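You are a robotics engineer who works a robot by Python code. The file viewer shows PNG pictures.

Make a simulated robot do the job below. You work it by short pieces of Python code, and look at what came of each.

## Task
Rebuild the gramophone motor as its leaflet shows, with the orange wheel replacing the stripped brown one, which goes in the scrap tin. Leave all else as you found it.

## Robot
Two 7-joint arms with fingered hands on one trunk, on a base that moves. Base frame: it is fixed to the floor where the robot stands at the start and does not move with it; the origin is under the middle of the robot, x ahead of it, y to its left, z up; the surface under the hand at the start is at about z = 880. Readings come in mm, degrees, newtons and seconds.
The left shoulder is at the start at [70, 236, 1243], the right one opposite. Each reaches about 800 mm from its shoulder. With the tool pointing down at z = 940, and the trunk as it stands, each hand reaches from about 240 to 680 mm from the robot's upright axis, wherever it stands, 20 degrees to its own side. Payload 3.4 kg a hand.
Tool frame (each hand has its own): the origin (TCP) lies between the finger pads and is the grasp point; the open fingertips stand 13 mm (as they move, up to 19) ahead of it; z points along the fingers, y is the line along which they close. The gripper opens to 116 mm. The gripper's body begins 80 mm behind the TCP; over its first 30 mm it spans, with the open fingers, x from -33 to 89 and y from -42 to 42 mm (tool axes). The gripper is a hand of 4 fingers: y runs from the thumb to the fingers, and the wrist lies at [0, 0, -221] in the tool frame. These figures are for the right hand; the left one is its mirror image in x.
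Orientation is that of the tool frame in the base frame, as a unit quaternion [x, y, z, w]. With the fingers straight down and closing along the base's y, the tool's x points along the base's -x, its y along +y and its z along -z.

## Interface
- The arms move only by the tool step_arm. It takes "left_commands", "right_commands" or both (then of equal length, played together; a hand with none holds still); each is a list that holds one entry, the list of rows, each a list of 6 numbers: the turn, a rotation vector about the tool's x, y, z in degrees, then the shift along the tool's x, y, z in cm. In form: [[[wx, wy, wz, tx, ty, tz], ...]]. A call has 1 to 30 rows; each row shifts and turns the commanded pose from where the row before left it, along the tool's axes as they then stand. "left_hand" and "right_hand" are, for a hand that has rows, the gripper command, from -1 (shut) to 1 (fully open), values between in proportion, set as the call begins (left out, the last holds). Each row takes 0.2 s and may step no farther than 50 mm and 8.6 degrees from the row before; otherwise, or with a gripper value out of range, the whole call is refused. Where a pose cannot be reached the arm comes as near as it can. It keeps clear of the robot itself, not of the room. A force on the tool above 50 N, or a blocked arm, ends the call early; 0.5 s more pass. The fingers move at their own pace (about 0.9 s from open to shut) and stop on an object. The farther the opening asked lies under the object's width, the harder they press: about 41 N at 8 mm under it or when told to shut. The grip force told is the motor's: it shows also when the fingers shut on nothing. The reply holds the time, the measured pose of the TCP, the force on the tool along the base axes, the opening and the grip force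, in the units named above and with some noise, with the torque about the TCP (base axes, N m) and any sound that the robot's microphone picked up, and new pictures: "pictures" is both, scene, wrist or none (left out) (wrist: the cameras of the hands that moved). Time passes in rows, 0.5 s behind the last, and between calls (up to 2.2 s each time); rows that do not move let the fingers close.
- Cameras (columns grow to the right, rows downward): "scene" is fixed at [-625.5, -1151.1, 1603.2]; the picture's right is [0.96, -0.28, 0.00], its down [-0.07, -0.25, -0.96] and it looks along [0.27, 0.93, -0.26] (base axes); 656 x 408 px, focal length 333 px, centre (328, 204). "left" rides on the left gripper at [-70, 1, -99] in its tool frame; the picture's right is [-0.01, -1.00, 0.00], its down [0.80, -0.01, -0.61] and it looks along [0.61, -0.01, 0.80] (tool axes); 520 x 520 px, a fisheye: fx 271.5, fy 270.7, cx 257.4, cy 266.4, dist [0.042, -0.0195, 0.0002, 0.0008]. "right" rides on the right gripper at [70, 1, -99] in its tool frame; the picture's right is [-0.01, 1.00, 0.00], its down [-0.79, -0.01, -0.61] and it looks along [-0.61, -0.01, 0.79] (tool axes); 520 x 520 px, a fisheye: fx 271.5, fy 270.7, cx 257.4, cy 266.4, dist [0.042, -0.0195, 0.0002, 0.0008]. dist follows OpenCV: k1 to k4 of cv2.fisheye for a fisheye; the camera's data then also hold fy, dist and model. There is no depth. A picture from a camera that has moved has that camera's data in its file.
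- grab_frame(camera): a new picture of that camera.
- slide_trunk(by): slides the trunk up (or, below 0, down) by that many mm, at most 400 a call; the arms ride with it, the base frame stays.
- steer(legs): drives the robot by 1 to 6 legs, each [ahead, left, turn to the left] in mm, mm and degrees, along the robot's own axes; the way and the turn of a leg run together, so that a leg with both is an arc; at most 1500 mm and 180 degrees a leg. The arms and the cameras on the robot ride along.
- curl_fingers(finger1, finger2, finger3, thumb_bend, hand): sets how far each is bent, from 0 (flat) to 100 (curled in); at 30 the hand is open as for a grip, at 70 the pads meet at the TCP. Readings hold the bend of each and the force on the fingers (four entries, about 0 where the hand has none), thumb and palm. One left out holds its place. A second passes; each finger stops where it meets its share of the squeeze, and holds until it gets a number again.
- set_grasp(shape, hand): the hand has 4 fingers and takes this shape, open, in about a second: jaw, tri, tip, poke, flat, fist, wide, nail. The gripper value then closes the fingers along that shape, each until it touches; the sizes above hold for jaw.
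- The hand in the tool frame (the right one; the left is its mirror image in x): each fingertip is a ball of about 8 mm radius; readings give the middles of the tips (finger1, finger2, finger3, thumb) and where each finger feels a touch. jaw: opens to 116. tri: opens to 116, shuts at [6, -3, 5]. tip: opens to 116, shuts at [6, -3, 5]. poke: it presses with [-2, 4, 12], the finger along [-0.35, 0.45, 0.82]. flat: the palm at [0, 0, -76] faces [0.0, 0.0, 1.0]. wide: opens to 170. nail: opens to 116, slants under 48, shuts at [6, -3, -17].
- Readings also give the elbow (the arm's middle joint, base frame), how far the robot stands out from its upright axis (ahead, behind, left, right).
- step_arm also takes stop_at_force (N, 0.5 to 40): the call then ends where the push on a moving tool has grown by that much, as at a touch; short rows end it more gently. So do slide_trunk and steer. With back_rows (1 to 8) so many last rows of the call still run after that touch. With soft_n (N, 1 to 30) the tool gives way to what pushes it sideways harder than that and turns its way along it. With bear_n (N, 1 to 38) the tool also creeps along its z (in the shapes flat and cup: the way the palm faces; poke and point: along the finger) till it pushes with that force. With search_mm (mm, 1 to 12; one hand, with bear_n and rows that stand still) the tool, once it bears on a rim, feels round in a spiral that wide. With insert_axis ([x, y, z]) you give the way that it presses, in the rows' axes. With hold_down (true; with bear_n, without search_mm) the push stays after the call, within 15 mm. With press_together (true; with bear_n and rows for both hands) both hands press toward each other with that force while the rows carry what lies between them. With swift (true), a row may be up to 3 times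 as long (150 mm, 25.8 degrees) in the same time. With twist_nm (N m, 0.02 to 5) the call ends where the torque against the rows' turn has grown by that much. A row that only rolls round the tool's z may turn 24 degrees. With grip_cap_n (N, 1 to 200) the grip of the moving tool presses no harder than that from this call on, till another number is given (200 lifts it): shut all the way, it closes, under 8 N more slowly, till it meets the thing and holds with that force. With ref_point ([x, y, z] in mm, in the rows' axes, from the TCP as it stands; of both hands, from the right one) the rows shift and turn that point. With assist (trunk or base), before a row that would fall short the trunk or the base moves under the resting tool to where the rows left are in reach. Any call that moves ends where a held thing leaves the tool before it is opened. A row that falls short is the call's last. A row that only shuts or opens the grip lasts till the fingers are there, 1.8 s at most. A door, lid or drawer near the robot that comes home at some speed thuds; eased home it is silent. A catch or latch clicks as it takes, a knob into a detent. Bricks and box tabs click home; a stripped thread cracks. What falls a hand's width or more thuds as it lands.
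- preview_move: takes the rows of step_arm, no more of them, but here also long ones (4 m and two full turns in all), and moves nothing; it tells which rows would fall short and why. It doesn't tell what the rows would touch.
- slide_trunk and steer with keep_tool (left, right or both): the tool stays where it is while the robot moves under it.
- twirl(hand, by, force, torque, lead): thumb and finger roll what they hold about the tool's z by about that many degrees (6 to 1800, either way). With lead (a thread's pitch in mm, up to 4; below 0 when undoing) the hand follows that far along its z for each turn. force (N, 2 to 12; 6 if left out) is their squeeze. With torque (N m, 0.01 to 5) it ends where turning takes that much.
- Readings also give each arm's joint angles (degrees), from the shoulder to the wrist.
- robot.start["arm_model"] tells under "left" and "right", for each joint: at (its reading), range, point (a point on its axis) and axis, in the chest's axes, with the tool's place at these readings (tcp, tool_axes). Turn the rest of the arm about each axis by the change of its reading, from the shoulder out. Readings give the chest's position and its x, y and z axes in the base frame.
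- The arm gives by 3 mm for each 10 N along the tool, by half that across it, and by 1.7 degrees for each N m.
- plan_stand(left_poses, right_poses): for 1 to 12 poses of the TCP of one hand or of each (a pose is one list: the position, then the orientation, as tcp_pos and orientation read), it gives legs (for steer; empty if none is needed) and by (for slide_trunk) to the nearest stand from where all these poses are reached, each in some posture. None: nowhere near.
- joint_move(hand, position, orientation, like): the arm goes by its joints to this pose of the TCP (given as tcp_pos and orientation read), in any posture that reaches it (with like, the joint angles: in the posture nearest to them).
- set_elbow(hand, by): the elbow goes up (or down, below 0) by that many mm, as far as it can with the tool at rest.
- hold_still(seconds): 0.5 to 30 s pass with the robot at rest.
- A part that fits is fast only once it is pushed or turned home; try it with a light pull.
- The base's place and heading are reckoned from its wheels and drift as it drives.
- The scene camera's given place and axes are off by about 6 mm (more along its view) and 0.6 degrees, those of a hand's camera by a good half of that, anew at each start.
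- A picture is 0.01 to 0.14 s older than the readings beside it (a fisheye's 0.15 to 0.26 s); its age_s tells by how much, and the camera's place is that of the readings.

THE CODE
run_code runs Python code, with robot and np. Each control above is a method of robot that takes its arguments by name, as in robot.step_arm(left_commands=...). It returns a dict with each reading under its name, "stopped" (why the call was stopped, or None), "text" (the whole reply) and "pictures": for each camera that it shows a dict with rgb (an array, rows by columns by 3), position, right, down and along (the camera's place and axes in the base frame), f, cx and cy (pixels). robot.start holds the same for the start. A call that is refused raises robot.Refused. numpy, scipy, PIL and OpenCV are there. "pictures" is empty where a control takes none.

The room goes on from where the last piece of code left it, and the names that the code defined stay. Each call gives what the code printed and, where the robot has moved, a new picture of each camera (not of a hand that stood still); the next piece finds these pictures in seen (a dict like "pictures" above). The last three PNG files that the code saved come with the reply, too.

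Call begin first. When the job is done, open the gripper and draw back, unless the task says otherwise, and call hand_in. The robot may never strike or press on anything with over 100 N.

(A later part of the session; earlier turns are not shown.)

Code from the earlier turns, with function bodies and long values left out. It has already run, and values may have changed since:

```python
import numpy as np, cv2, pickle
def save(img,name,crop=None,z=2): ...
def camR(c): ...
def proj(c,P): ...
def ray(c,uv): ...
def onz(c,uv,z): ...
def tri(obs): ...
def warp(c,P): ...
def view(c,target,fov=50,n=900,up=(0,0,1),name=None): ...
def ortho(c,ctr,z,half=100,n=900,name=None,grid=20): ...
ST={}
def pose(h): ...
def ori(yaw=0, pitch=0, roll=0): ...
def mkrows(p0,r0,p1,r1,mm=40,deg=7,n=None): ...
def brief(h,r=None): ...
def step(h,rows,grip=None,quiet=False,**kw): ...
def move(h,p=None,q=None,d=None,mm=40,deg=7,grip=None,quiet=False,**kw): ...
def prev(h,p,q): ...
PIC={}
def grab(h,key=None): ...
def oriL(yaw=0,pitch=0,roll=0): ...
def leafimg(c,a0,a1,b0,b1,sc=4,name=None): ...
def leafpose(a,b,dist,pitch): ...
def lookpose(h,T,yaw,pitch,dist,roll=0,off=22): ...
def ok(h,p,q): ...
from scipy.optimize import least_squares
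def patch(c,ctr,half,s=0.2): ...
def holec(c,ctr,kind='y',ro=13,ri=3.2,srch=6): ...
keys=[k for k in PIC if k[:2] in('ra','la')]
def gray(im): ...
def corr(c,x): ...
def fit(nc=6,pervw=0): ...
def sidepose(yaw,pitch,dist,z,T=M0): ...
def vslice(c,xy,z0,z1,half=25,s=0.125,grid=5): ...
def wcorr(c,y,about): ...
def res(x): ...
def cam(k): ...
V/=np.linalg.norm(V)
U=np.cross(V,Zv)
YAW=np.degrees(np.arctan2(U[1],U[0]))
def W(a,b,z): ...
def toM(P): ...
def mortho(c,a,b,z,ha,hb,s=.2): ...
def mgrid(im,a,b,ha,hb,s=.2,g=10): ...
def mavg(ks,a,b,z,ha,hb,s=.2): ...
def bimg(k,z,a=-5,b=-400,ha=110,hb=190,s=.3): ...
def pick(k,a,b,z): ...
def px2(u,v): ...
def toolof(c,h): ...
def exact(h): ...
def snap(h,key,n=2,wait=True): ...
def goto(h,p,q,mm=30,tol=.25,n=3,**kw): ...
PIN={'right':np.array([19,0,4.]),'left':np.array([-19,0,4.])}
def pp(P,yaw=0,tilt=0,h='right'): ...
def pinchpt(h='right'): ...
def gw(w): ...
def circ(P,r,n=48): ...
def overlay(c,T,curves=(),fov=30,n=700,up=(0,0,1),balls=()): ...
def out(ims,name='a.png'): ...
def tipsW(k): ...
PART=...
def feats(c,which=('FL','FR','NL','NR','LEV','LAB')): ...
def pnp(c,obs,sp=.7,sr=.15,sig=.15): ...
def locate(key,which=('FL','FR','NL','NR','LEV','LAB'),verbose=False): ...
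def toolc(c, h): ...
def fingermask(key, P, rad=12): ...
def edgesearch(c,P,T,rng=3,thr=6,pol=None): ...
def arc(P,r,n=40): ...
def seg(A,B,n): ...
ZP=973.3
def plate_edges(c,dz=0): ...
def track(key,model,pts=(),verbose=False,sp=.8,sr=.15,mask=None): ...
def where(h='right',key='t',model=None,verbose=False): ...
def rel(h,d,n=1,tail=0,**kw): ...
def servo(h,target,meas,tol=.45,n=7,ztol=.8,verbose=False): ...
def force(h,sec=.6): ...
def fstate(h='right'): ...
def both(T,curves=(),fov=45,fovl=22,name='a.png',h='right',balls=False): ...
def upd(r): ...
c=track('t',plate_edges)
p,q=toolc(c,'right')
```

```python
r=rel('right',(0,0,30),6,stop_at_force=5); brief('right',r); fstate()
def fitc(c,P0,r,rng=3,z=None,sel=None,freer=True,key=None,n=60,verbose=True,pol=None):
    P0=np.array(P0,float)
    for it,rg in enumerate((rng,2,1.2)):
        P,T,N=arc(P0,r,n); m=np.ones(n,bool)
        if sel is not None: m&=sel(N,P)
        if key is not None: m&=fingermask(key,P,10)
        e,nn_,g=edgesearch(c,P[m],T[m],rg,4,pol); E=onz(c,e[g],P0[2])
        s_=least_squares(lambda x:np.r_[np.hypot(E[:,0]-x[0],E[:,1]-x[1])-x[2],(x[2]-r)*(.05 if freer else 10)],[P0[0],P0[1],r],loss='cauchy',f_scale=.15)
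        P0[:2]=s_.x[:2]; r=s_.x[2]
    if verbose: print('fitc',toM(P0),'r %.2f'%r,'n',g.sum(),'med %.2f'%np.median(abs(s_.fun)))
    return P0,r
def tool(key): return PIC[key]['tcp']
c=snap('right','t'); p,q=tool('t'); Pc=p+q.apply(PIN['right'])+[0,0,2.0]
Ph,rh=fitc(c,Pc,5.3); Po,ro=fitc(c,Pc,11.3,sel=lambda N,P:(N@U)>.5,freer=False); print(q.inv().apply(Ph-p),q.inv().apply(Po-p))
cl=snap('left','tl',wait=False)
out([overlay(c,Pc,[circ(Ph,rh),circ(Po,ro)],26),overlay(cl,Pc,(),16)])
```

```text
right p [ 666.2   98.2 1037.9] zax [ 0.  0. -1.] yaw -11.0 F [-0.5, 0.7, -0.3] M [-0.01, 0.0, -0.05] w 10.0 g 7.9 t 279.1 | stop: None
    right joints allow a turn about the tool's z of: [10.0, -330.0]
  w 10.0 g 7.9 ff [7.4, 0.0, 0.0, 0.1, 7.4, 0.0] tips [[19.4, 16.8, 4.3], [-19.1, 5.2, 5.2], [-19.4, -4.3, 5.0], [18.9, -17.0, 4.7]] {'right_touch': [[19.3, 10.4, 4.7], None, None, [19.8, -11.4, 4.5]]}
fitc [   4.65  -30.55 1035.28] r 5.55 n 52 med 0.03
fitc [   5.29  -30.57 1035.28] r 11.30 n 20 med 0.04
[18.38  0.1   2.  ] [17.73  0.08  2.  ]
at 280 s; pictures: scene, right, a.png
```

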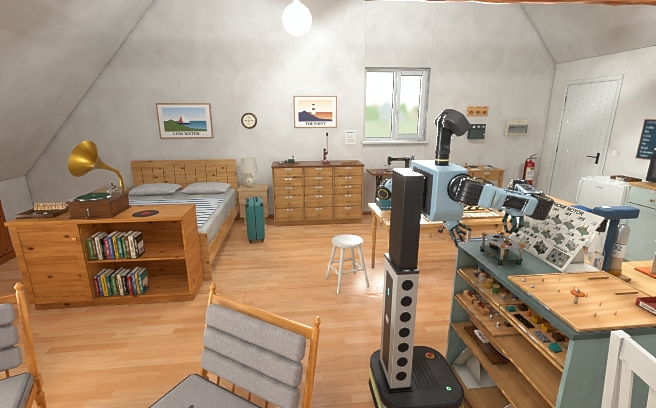

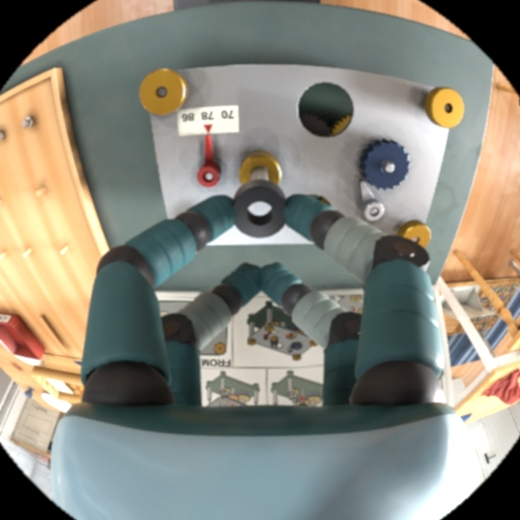

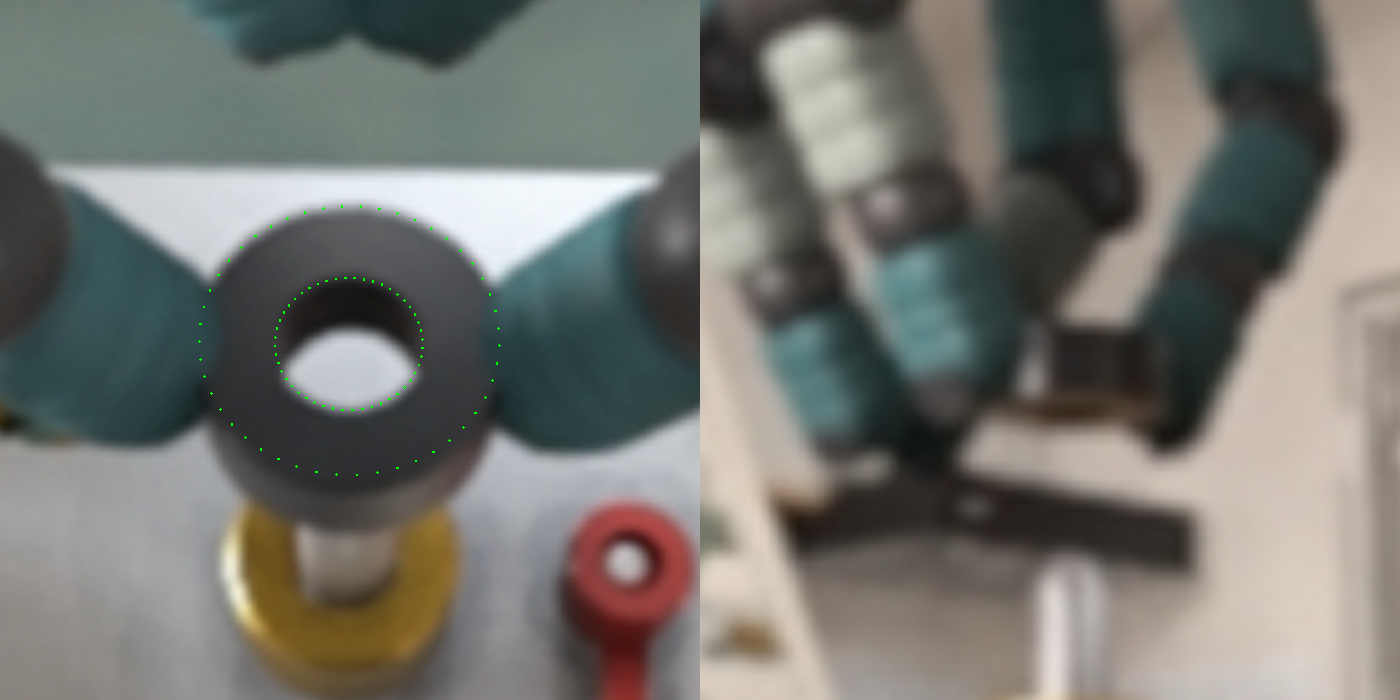

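```python
def go(h,p,q,mm=30,**kw):
    exact(h); r=move(h,p,q,mm=mm,quiet=True,**kw); return r
def gop(a,b,z,yaw=0,tilt=0,h='right',mm=30,off=None,**kw):
    q=(ori if h=='right' else oriL)(YAW+yaw,tilt); o=PIN[h] if off is None else np.asarray(off,float)
    return go(h,W(a,b,z)-q.apply(o),q,mm,**kw)
PEG=dict(N1=(27,-275.3,3.7),N2=(29.3,-365.2,2.8),N4=(32,-535,3.5),F1=(107.3,-274,2.4),F2=(109,-348.5,2.4),F3=(110.4,-411,2.4),F4=(111.6,-473.5,2.4),F5=(113,-536,2.4),S1=(-53,-267.5,2.8),S2=(-52,-323,2.8))
ZB=888.3
def pegcurves(a,b,r,z0=ZB,z1=904.5): return [circ(W(a,b,z0),r,20),circ(W(a,b,z1),r,20)]
def enh(im):
    x=im.astype(float); m=cv2.GaussianBlur(x,(0,0),40); return np.clip(128+(m-128)*.4+(x-m)*3,0,255).astype(np.uint8)
def pegview(key,a,b,z=904.5,half=15,s=.05):
    c=cam(key); return mgrid(enh(mortho(c,a,b,z,half,half,s)),a,b,half,half,s,2)
gop(3,-31,1045); gop(27,-275.3,1030); gop(27,-275.3,950,mm=20); brief('right')
c=snap('right','t',3); p,q=tool('t'); Pc=p+q.apply([18.4,.1,2]); Ph,rh=fitc(c,Pc,5.55)
out([overlay(c,W(27,-275.3,915),pegcurves(*PEG['N1']),35,600),pegview('t',27,-275.3)])
```

```text
right p [ 643.2 -145.   951.4] zax [-0.    0.01 -1.  ] yaw -11.5 F [1.2, -0.4, -0.3] M [0.0, 0.03, 0.01] w 10.0 g 8.2 t 285.0 | stop: None
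fitc [  28.74 -273.26  951.05] r 5.54 n 51 med 0.05
at 286 s; pictures: scene, right, a.png
```

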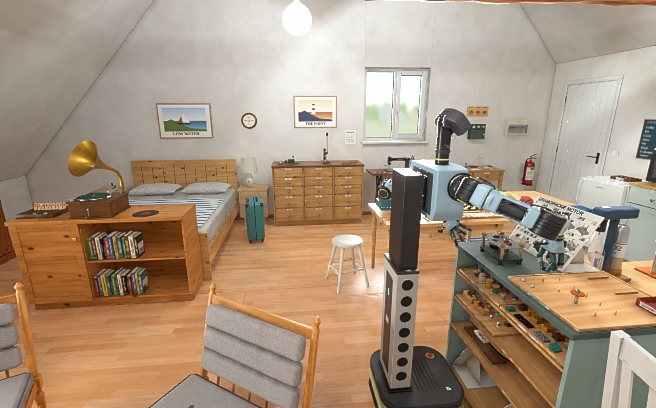

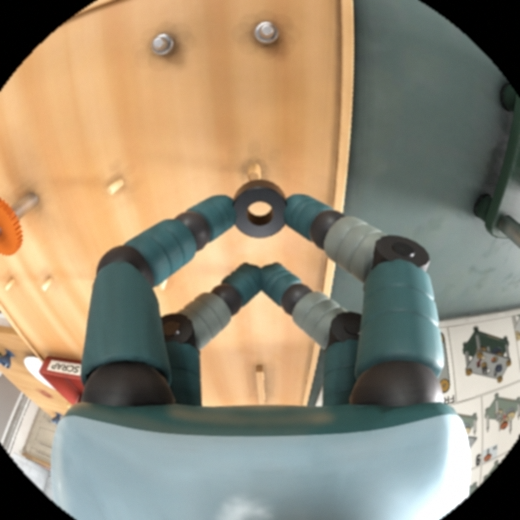

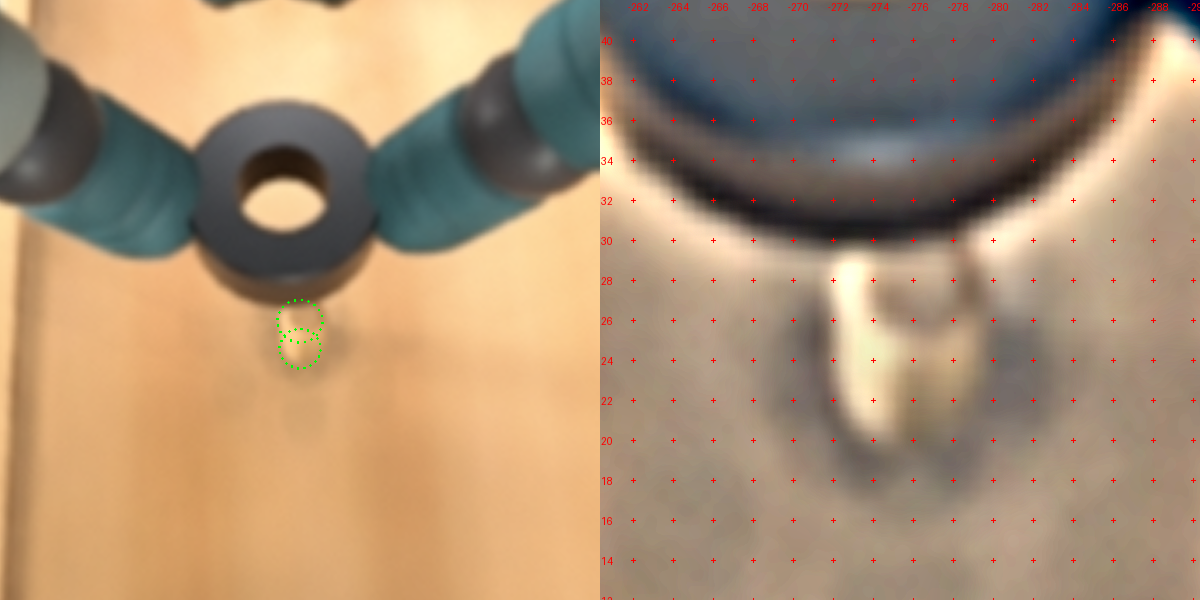

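```python
rel('right',(-.4,-2.1,-28),4)
c=snap('right','t2',2)
r=rel('right',(0,0,-25),25,stop_at_force=2.5); brief('right',r); print(pinchpt(),force('right')); fstate()
c3=snap('right','t',2)
out([overlay(c,W(28,-275.3,915),pegcurves(*PEG['N1']),35,600),overlay(c3,W(28,-275.3,900),(),35,600)])
```

```text
right p [ 643.6 -144.8  903.6] zax [-0.    0.01 -1.  ] yaw -11.5 F [0.2, -0.4, -0.2] M [-0.01, 0.0, 0.01] w 10.0 g 7.7 t 292.6 | stop: stopped in row 24 (right hand): the force on the tool changed by as much as was asked; the commanded pose now lies on the row's line, as far along as the tool got
    right joints allow a turn about the tool's z of: [30.0, -310.0] / stopped in row 24 (right hand): the force on the tool changed by as much as was asked; the commanded pose now lies on the row's line, as far along as the tool got
right p [ 643.6 -144.8  903.6] zax [-0.    0.01 -1.  ] yaw -11.5 F [0.2, -0.4, -0.2] M [-0.01, 0.0, 0.01] w 10.0 g 7.7 t 292.6 | stop: stopped in row 24 (right hand): the force on the tool changed by as much as was asked; the commanded pose now lies on the row's line, as far along as the tool got
    right joints allow a turn about the tool's z of: [30.0, -310.0] / stopped in row 24 (right hand): the force on the tool changed by as much as was asked; the commanded pose now lies on the row's line, as far along as the tool got
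[  26.08 -274.84  900.17] [ 0.45 -0.73  1.2 ]
  w 10.0 g 8.3 ff [7.6, 0.1, 0.0, 0.0, 7.7, 0.0] tips [[19.4, 16.8, 4.3], [-19.1, 5.2, 5.2], [-19.4, -4.3, 5.0], [18.9, -17.0, 4.7]] {'right_touch': [[18.8, 11.1, 5.1], None, None, [19.3, -10.7, 5.3]]}
at 294 s; pictures: scene, right, a.png
```

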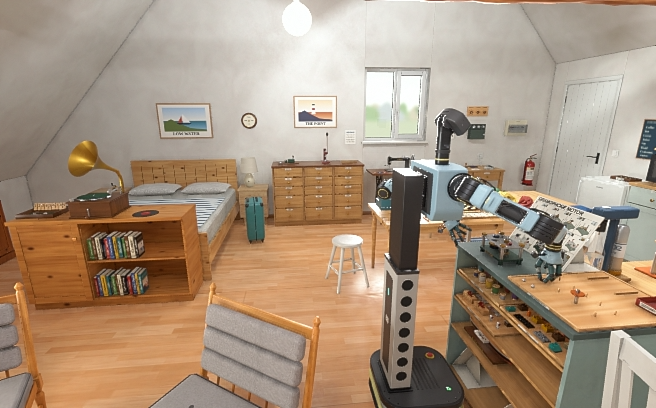

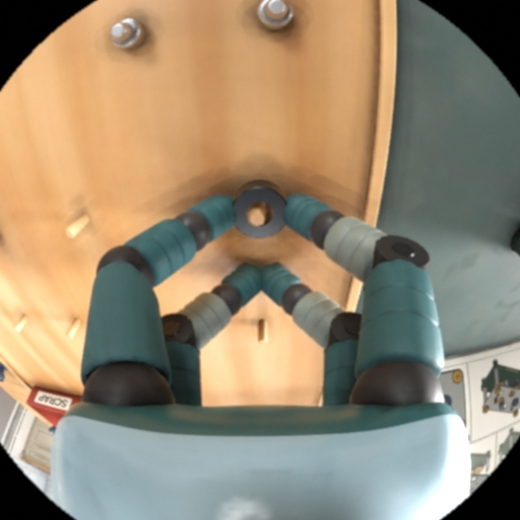

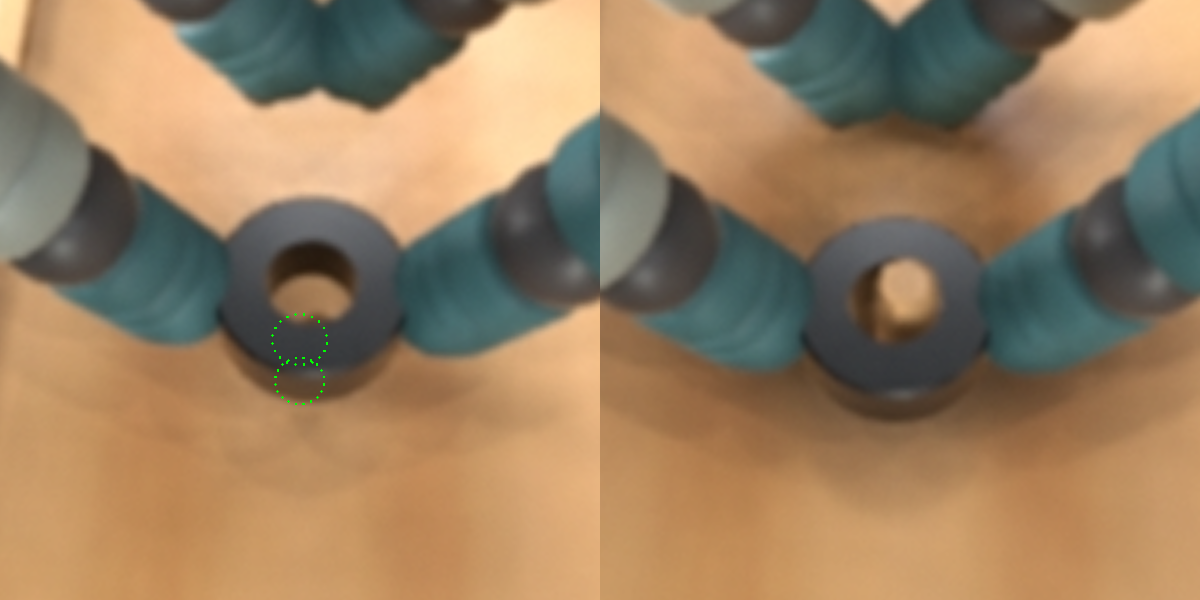

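```python
LOG={}
LOG['collar_put']=pinchpt()
r=step('right',[[0]*6]*2,grip=gw(36),quiet=True); print(force('right'))
rel('right',(0,0,40),4); c=snap('right','collar_parked',2)
Ph,rh=fitc(c,W(27.5,-275.3,899.3),12,sel=lambda N,P:(N@U)>-.1)
im1=overlay(c,W(28,-275.3,900),[circ(Ph,rh)],30,600)
gop(27,-275,1040)
# look at the left group with the hand above it
gop(-4,47.6,1040); c=snap('right','t'); c=track('t',plate_edges,verbose=True)
out([im1,overlay(c,W(5,45,980),[circ(W(*PART['ratchet'],983.5),15.7),circ(W(*PART['pawl'],984),7)],35,600)])
```

```text
[-0.23  0.16  0.5 ]
fitc [  26.89 -274.89  899.3 ] r 11.74 n 32 med 0.04
track t [-0.12 -0.13 -0.04  0.52 -1.78  0.83] n 126 inl 106 med 0.15
at 302 s; pictures: scene, right, a.png
```

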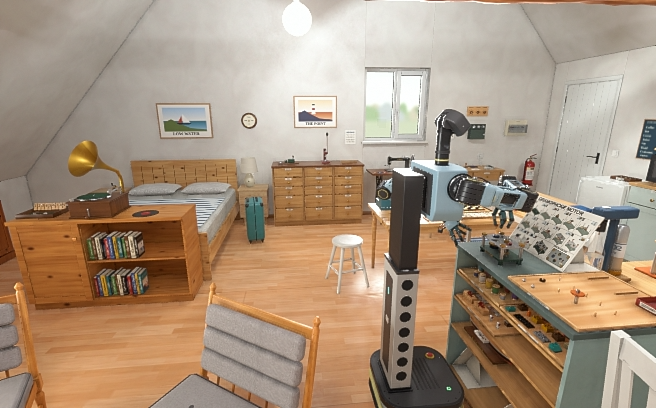

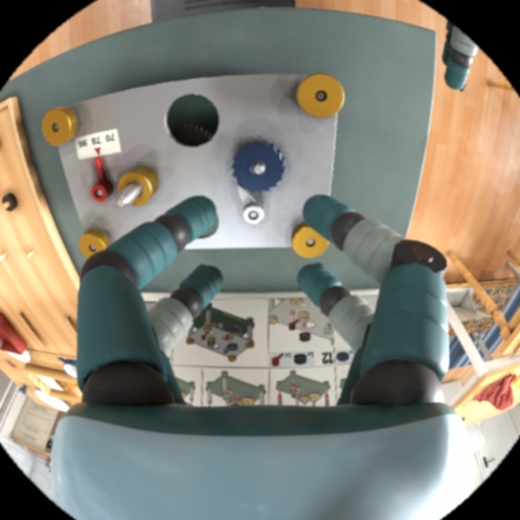

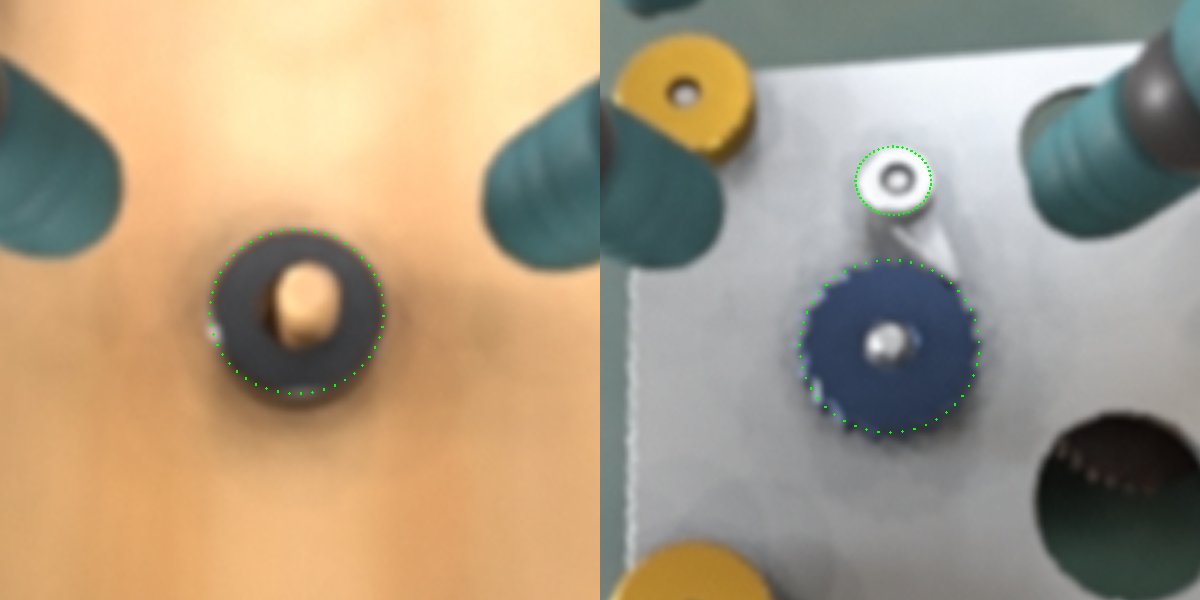

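```python
PIN={'right':np.array([19,0,4.7]),'left':np.array([-19,0,4.7])}
def step(h,rows,grip=None,quiet=False,**kw):
    a={h+'_commands':[rows]}
    if grip is not None: a[h+'_hand']=float(grip)
    r=upd(robot.step_arm(**a,**kw))
    if not quiet: brief(h,r)
    elif r['stopped']: print('  STOP:',r['stopped'][:110])
    else:
        ex=extra(r)
        if ex: print('  NOTE:',ex)
    return r
def extra(r): return ' / '.join(l for l in r['text'].split('\n') if l.strip() and not any(l.startswith(k) for k in('left_','right_','clock','trunk travel','robot x','stands out','chest','left joints','right joints')))
def brief(h,r=None):
    p,q=pose(h); z=q.apply([0,0,1]); x=q.apply([-1,0,0])
    print(h,'p',p,'zax',z.round(3),'yaw %.1f'%np.degrees(np.arctan2(x[1],x[0])),'F',ST[h+'_contact_force'],'M',ST[h+'_moment'],'w',ST[h+'_grip_width'],'g',ST[h+'_grip_force'],'t',ST['clock'], extra(r) if r else '')
def orifix(h,yaw,tilt,model=None):
    # level the hand by what the picture says
    P,q=where(h,model=model); qt=(ori if h=='right' else oriL)(YAW+yaw,tilt); e=np.degrees((q.inv()*qt).as_rotvec())
    if np.linalg.norm(e)>.25: step(h,[list(map(float,e))+[0,0,0]],quiet=True,ref_point=[float(x) for x in PIN[h]])
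    return e
step('right',[[0]*6],grip=gw(42),quiet=True)
p,q=pp(W(-4.1,47.6,1010),0,25); print(ok('right',p,q))
gop(-4.1,47.6,1010,0,25,mm=15); print(orifix('right',0,25))
servo('right',(-4.1,47.6,992),lambda:where()[0])
both(W(-4,47.6,985),fov=40,fovl=25)
```

```text
True
[0.16 0.36 0.05]
servo right 7 err [ 0.11 -0.08  0.58]
at 315 s; pictures: scene, right, a.png
```

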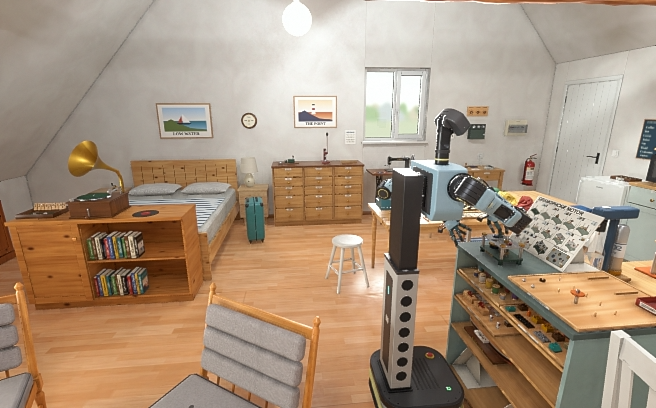

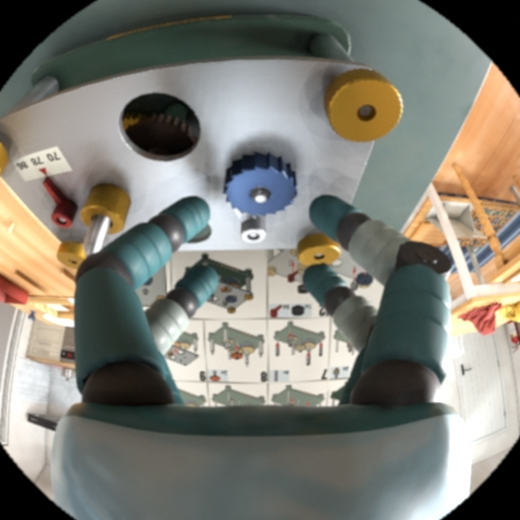

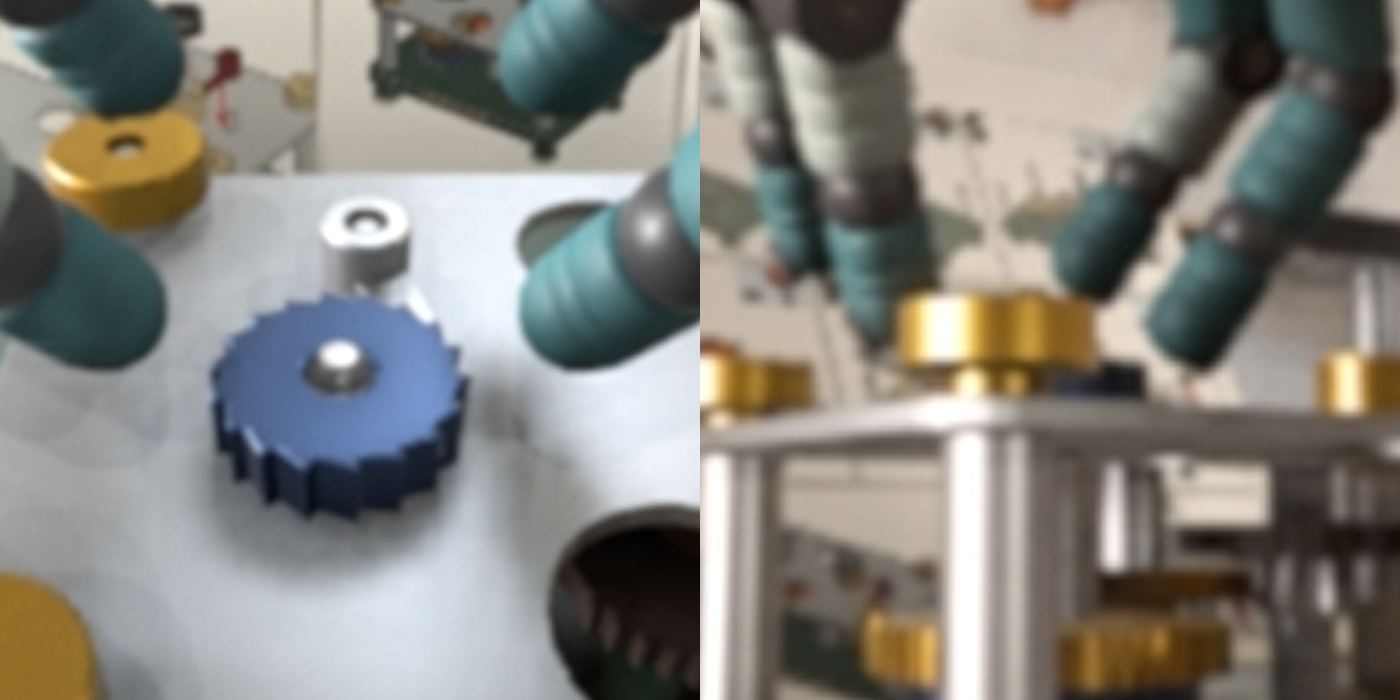

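```python
r=rel('right',(0,0,-14),20,stop_at_force=2); print(force('right')); fstate(); P,q=where(verbose=True); print(P)
both(W(-4,47.6,985),fov=40,fovl=25)
```

```text
[0.61 0.02 4.3 ]
  w 43.7 g 0.0 ff [0.3, 0.0, 0.0, 0.1, 0.5, 0.1] tips [[19.1, 29.1, 4.3], [-19.1, 29.4, 4.0], [-18.7, -29.2, 4.7], [19.4, -29.4, 4.5]] {'right_touch': [[23.7, 32.5, 13.0], None, None, [23.0, -31.9, 12.7]]}
track t [-0.02 -0.38 -0.04 -0.64 -0.43  0.89] n 93 inl 55 med 0.32
[ -7.15  47.28 982.  ]
at 321 s; pictures: scene, right, a.png
```

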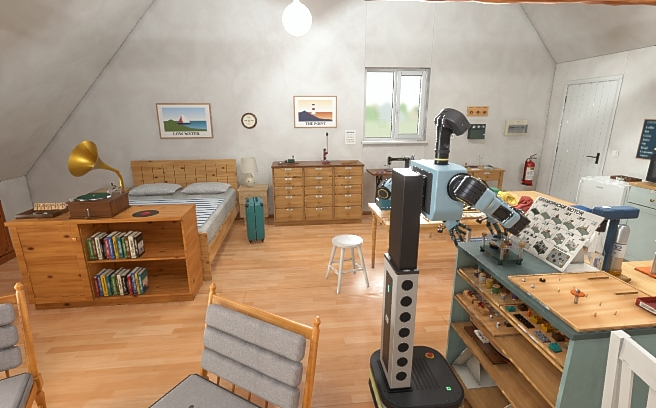

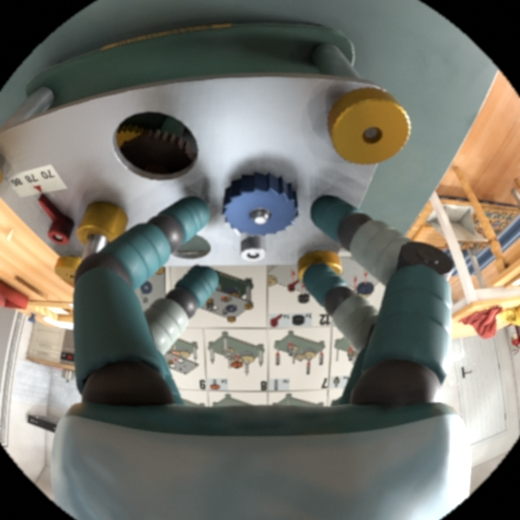

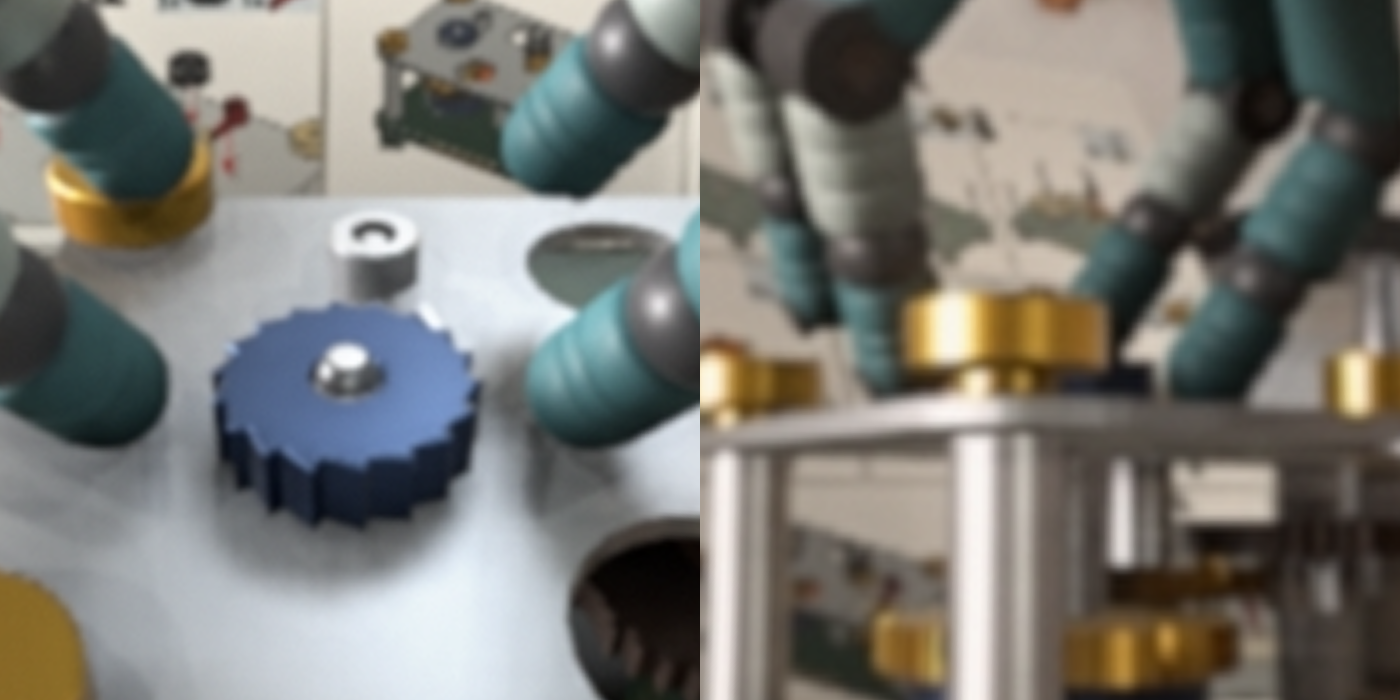

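```python
rel('right',(0,0,1.5)); print(force('right')); P,q=where(verbose=True); print(P, pinchpt())
def showloc(key,T,curves=(),fov=90,n=1000,model=None):
    c=PIC[key]['loc']; P,_=(model or plate_edges)(c); return overlay(c,T,[P[fingermask(key,P)]]+list(curves),fov,n)
out([showloc('t',W(-10,30,975),[circ(W(*PART['ratchet'],983.5),15.7),circ(W(*PART['pawl'],984),7),circ(W(*PART['NL'],985.5),13)],110,1200)])
```

```text
[-1.26 -0.35 10.8 ]
track t [ 0.08  0.2   0.04  0.46 -0.69 -0.9 ] n 71 inl 51 med 0.26
[ -5.29  49.03 978.76] [ -5.6   49.49 979.99]
at 323 s; pictures: scene, a.png
```

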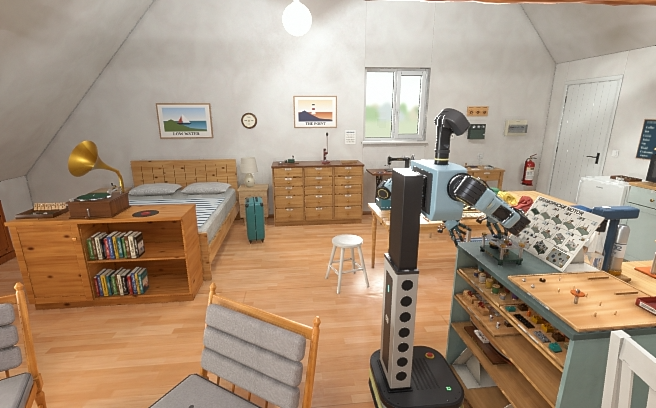

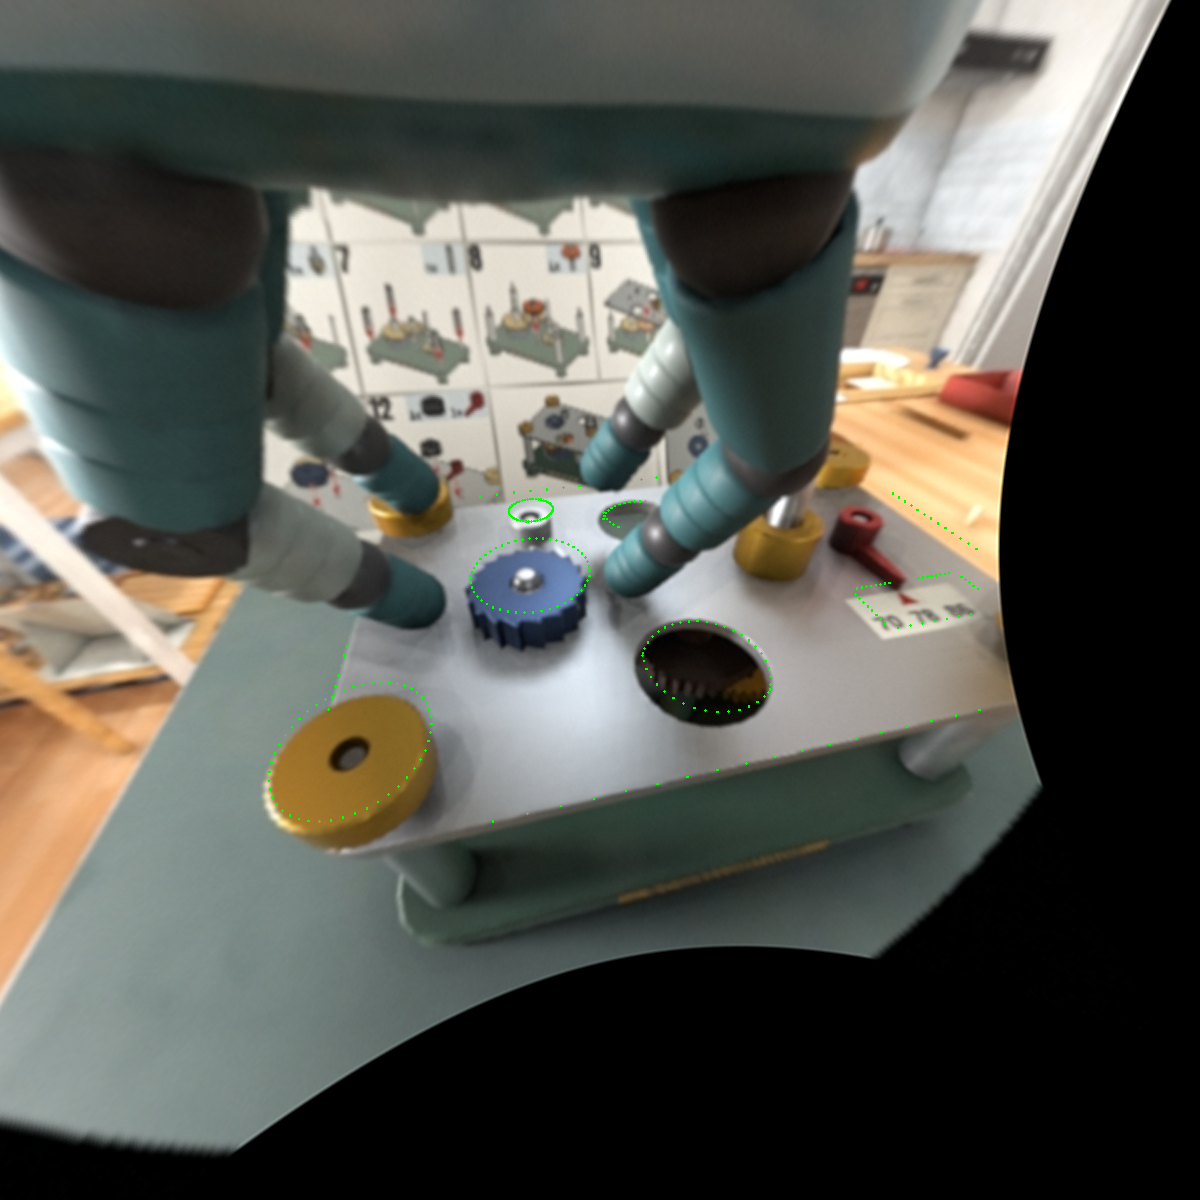

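```python
for i in range(7):
    print(force('right'),ST['right_moment'],pinchpt(),ST['right_finger forces'],ST.get('right_touch'))
    rel('right',(0,0,1))
print(force('right'),pinchpt())
P,q=where(verbose=True); print(P)
out([showloc('t',W(-10,30,975),[circ(W(*PART['ratchet'],983.5),15.7),circ(W(*PART['pawl'],984),7),circ(W(*PART['NL'],985.5),13)],110,1200)])
```

```text
[0.22 0.45 4.4 ] [0.02, 0.13, -0.01] [ -5.6   49.49 979.99] [0.1, 0.1, 0.0, 0.0, 0.3, 0.0] None
[-1.88 -0.27  5.9 ] [0.0, 0.11, -0.03] [ -5.44  49.47 980.16] [0.2, 0.0, 0.0, 0.0, 0.2, 0.0] None
[-0.47  0.32  3.9 ] [-0.04, 0.04, -0.03] [ -4.17  48.48 981.83] [0.0, 0.0, 0.1, 0.0, 0.0, 0.1] None
[-0.59  0.39  0.6 ] [-0.02, 0.02, -0.01] [ -4.14  48.57 982.29] [0.0, 0.0, 0.0, 0.0, 0.0, 0.0] None
[0.26 0.25 0.2 ] [0.03, 0.03, 0.03] [ -5.23  48.97 982.35] [0.0, 0.1, 0.1, 0.0, 0.0, 0.1] None
[ 0.06  0.22 -0.3 ] [0.01, 0.0, -0.03] [ -5.26  49.18 982.86] [0.1, 0.0, 0.0, 0.1, 0.0, 0.0] None
[ 0.22 -0.06 -0.8 ] [-0.02, 0.0, 0.02] [ -5.64  50.16 983.82] [0.0, 0.0, 0.1, 0.0, 0.1, 0.0] None
[0.2  0.04 0.1 ] [ -4.41  48.18 985.78]
track t [-0.38 -0.2   0.28 -1.01 -0.14 -0.63] n 108 inl 74 med 0.37
[ -5.03  47.85 985.57]
at 331 s; pictures: scene, right, a.png
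```

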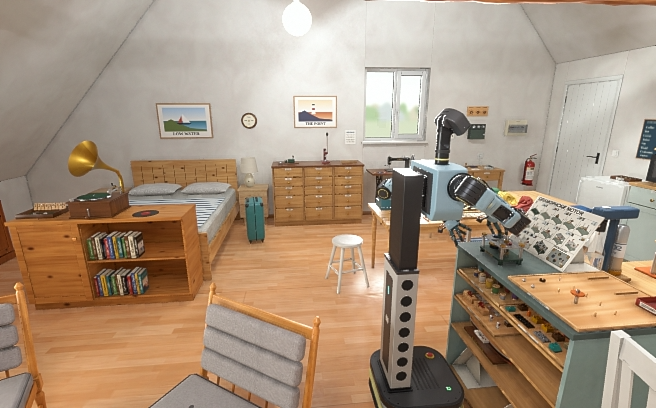

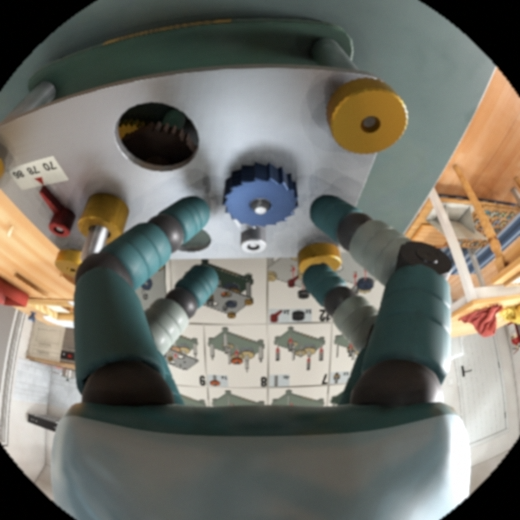

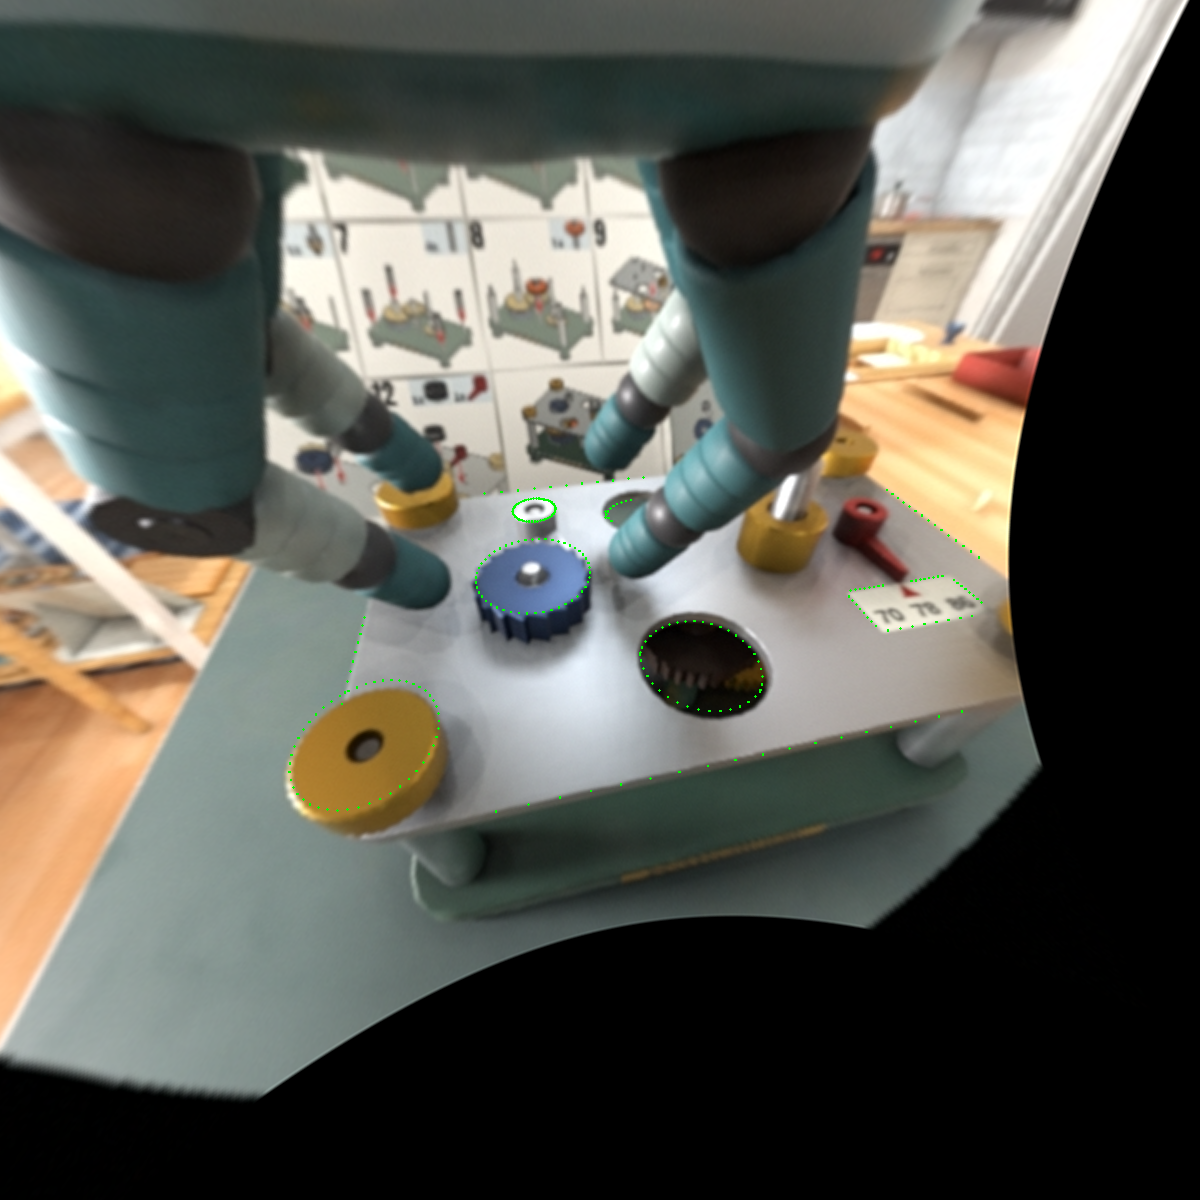

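```python
for k in keys: PIC[k].setdefault('tips',[[19,95,-15],[-19,95,-15],[19,-95,-15],[-19,-95,-15]])
def sideof(c,P,N):
    d=c['position']-P; return (d[:,:2]*N[:,:2]).sum(1)/abs(d[:,2])
def fitc3(ks,a,b,z,r,inner=False,fixz=False,camf=None,sel=None):
    x=np.array([a,b,z,r],float); camf=camf or cam
    for rg in(2.5,1.5,1.2):
        D=[]
        for k in ks:
            c=camf(k); P,T,N=arc(W(*x[:3]),x[3],48); sd=sideof(c,P,N); m=(sd>.03 if inner else sd<-.03)&fingermask(k,P)
            if sel is not None: m&=sel(N)
            if m.sum()<3: continue
            e,n,g=edgesearch(c,P[m],T[m],rg); D.append((c['position'],ray(c,e[g])))
        def res(x):
            C=W(*x[:3]); o=[]
            for p,d in D:
                E=p+d*((x[2]-p[2])/d[:,2])[:,None]; o.append(np.hypot(*(E-C)[:,:2].T)-x[3])
            return np.r_[np.concatenate(o),(x[2]-z)*(30 if fixz else .05)]
        s_=least_squares(res,x,loss='cauchy',f_scale=.2); x=s_.x
    return x,np.median(abs(s_.fun)),len(s_.fun)
for nm in('FL','FR','NL','NR'): print(nm,fitc3(keys,*PART[nm],985.5,13))
print('holeF',fitc3(keys,36,4,ZP,14,True)); print('holeN',fitc3(keys,-34,8,ZP,16,True))
print('ratchet',fitc3(keys,*PART['ratchet'],983.5,15.5)); print('pawl',fitc3(keys,*PART['pawl'],984,7)); print('lever',fitc3(keys,*PART['lever'],984.5,7)); print('collar',fitc3(keys,*PART['collar'],999.5,12))
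def fitline(ks,axis,val,rng_,z,sgn):
    o=[]
    for k in ks:
        c=cam(k); A,B=((val,rng_[0]),(val,rng_[1])) if axis==0 else ((rng_[0],val),(rng_[1],val)); P,T=seg(W(*A,z),W(*B,z),15); N=np.tile(sgn*(U if axis==0 else V),(15,1))
        m=fingermask(k,P)&((sideof(c,P,N)<-.03) if sgn else True)
        if m.sum()<3: continue
        e,n,g=edgesearch(c,P[m],T[m],2)
        if g.sum()>2: o.append(np.median(toM(onz(c,e[g],z))[:,axis]))
    return np.median(o).round(2),np.std(o).round(2),len(o)
print([fitline(keys,*a) for a in[(0,60,(-60,60),ZP,1),(0,-60,(-60,60),ZP,-1),(1,96,(-30,30),ZP,1),(1,-96,(-30,30),ZP,-1),(0,-36.1,(-45,-70),ZP,0),(0,-19.7,(-45,-55),ZP,0),(1,-42.8,(-22,-34),ZP,0),(1,-79.2,(-22,-30),ZP,0)]])
```

```text
FL (array([ 47.77,  83.23, 985.18,  13.02]), np.float64(0.23872555073643476), 751)
FR (array([ 47.89, -82.91, 985.78,  12.67]), np.float64(0.14589655109372401), 770)
NL (array([-47.88,  83.03, 984.97,  12.97]), np.float64(0.2588418584748604), 712)
NR (array([-47.85, -82.99, 985.63,  12.76]), np.float64(0.1394318326090236), 751)
holeF (array([ 35.87,   4.09, 972.78,  14.59]), np.float64(0.10973285861347648), 573)
holeN (array([-33.87,   8.07, 972.81,  16.54]), np.float64(0.11013479735999354), 519)
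ratchet (array([ -4.06,  47.49, 982.92,  15.16]), np.float64(0.28796250196933215), 723)
pawl (array([ 26.72,  44.36, 984.77,   6.69]), np.float64(0.1676801150606062), 666)
lever (array([  4.01, -60.95, 983.74,   6.66]), np.float64(0.11588907776948254), 724)
collar (array([  2.96, -31.1 , 999.83,  11.67]), np.float64(0.10498256178758147), 753)
[(np.float64(59.76), np.float64(0.12), 29), (np.float64(-59.82), np.float64(0.14), 23), (np.float64(96.18), np.float64(0.25), 30), (np.float64(-95.63), np.float64(0.19), 30), (np.float64(-36.08), np.float64(0.12), 31), (np.float64(-19.75), np.float64(0.11), 31), (np.float64(-42.71), np.float64(0.11), 31), (np.float64(-78.86), np.float64(0.12), 31)]
at 331 s; pictures: none, as the robot has not moved
```

```python
ZP=973.0
PART=dict(collar=(3.0,-31.1),lever=(4.0,-60.9),ratchet=(-4.05,47.6),pawl=(26.8,44.4),FL=(47.9,83),FR=(47.9,-83),NL=(-47.9,83),NR=(-47.9,-83))
ON={'FL','FR','NL','NR'}
def plate_edges(c,dz=0,nuts=None):
    Ps=[];Ts=[]
    def add(P,T,m): Ps.append(P[m]);Ts.append(T[m])
    for a,b,r in[(35.9,4.05,14.6),(-33.9,8.05,16.55)]:
        P,T,N=arc(W(a,b,972.85+dz),r,56); add(P,T,sideof(c,P,N)>.03)
    for A,B,N in[((59.8,-62),(59.8,62),U),((-59.8,-62),(-59.8,62),-U),((-30,96),(30,96),V),((-30,-95.8),(30,-95.8),-V)]:
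        P,T=seg(W(*A,973.2+dz),W(*B,973.2+dz),20); add(P,T,sideof(c,P,np.tile(N,(20,1)))<-.03)
    for A,B in[((-36.1,-45),(-36.1,-70)),((-22,-42.7),(-34,-42.7)),((-22,-78.9),(-32,-78.9)),((-19.75,-45),(-19.75,-55)),((-19.75,-67),(-19.75,-77))]:
        P,T=seg(W(*A,973.3+dz),W(*B,973.3+dz),8); add(P,T,np.ones(8,bool))
    for nm in (ON if nuts is None else nuts):
        P,T,N=arc(W(*PART[nm],985.4+dz),12.85,40); add(P,T,sideof(c,P,N)<-.03)
    return np.vstack(Ps),np.vstack(Ts)
P,q=where(verbose=True); print(P)
im=showloc('t',W(-10,30,975),[circ(W(*PART['ratchet'],983),15.7),circ(W(*PART['pawl'],984),7)],110,1000)
servo('right',(-4.05,47.6,983.0),lambda:where()[0],ztol=.45,n=8,verbose=True); print(force('right'))
PIC['ratchet_pre']=PIC['t']
out([im])
```

```text
track t [-0.05  0.07 -0.1   0.56 -0.63  0.03] n 129 inl 104 med 0.23
[ -3.84  47.53 985.73]
  err [-0.21  0.08 -2.74]
  err [-0.22 -0.32  0.22]
servo right 1 err [-0.22 -0.32  0.22]
[ 0.18  0.14 -0.4 ]
at 334 s; pictures: scene, a.png
```

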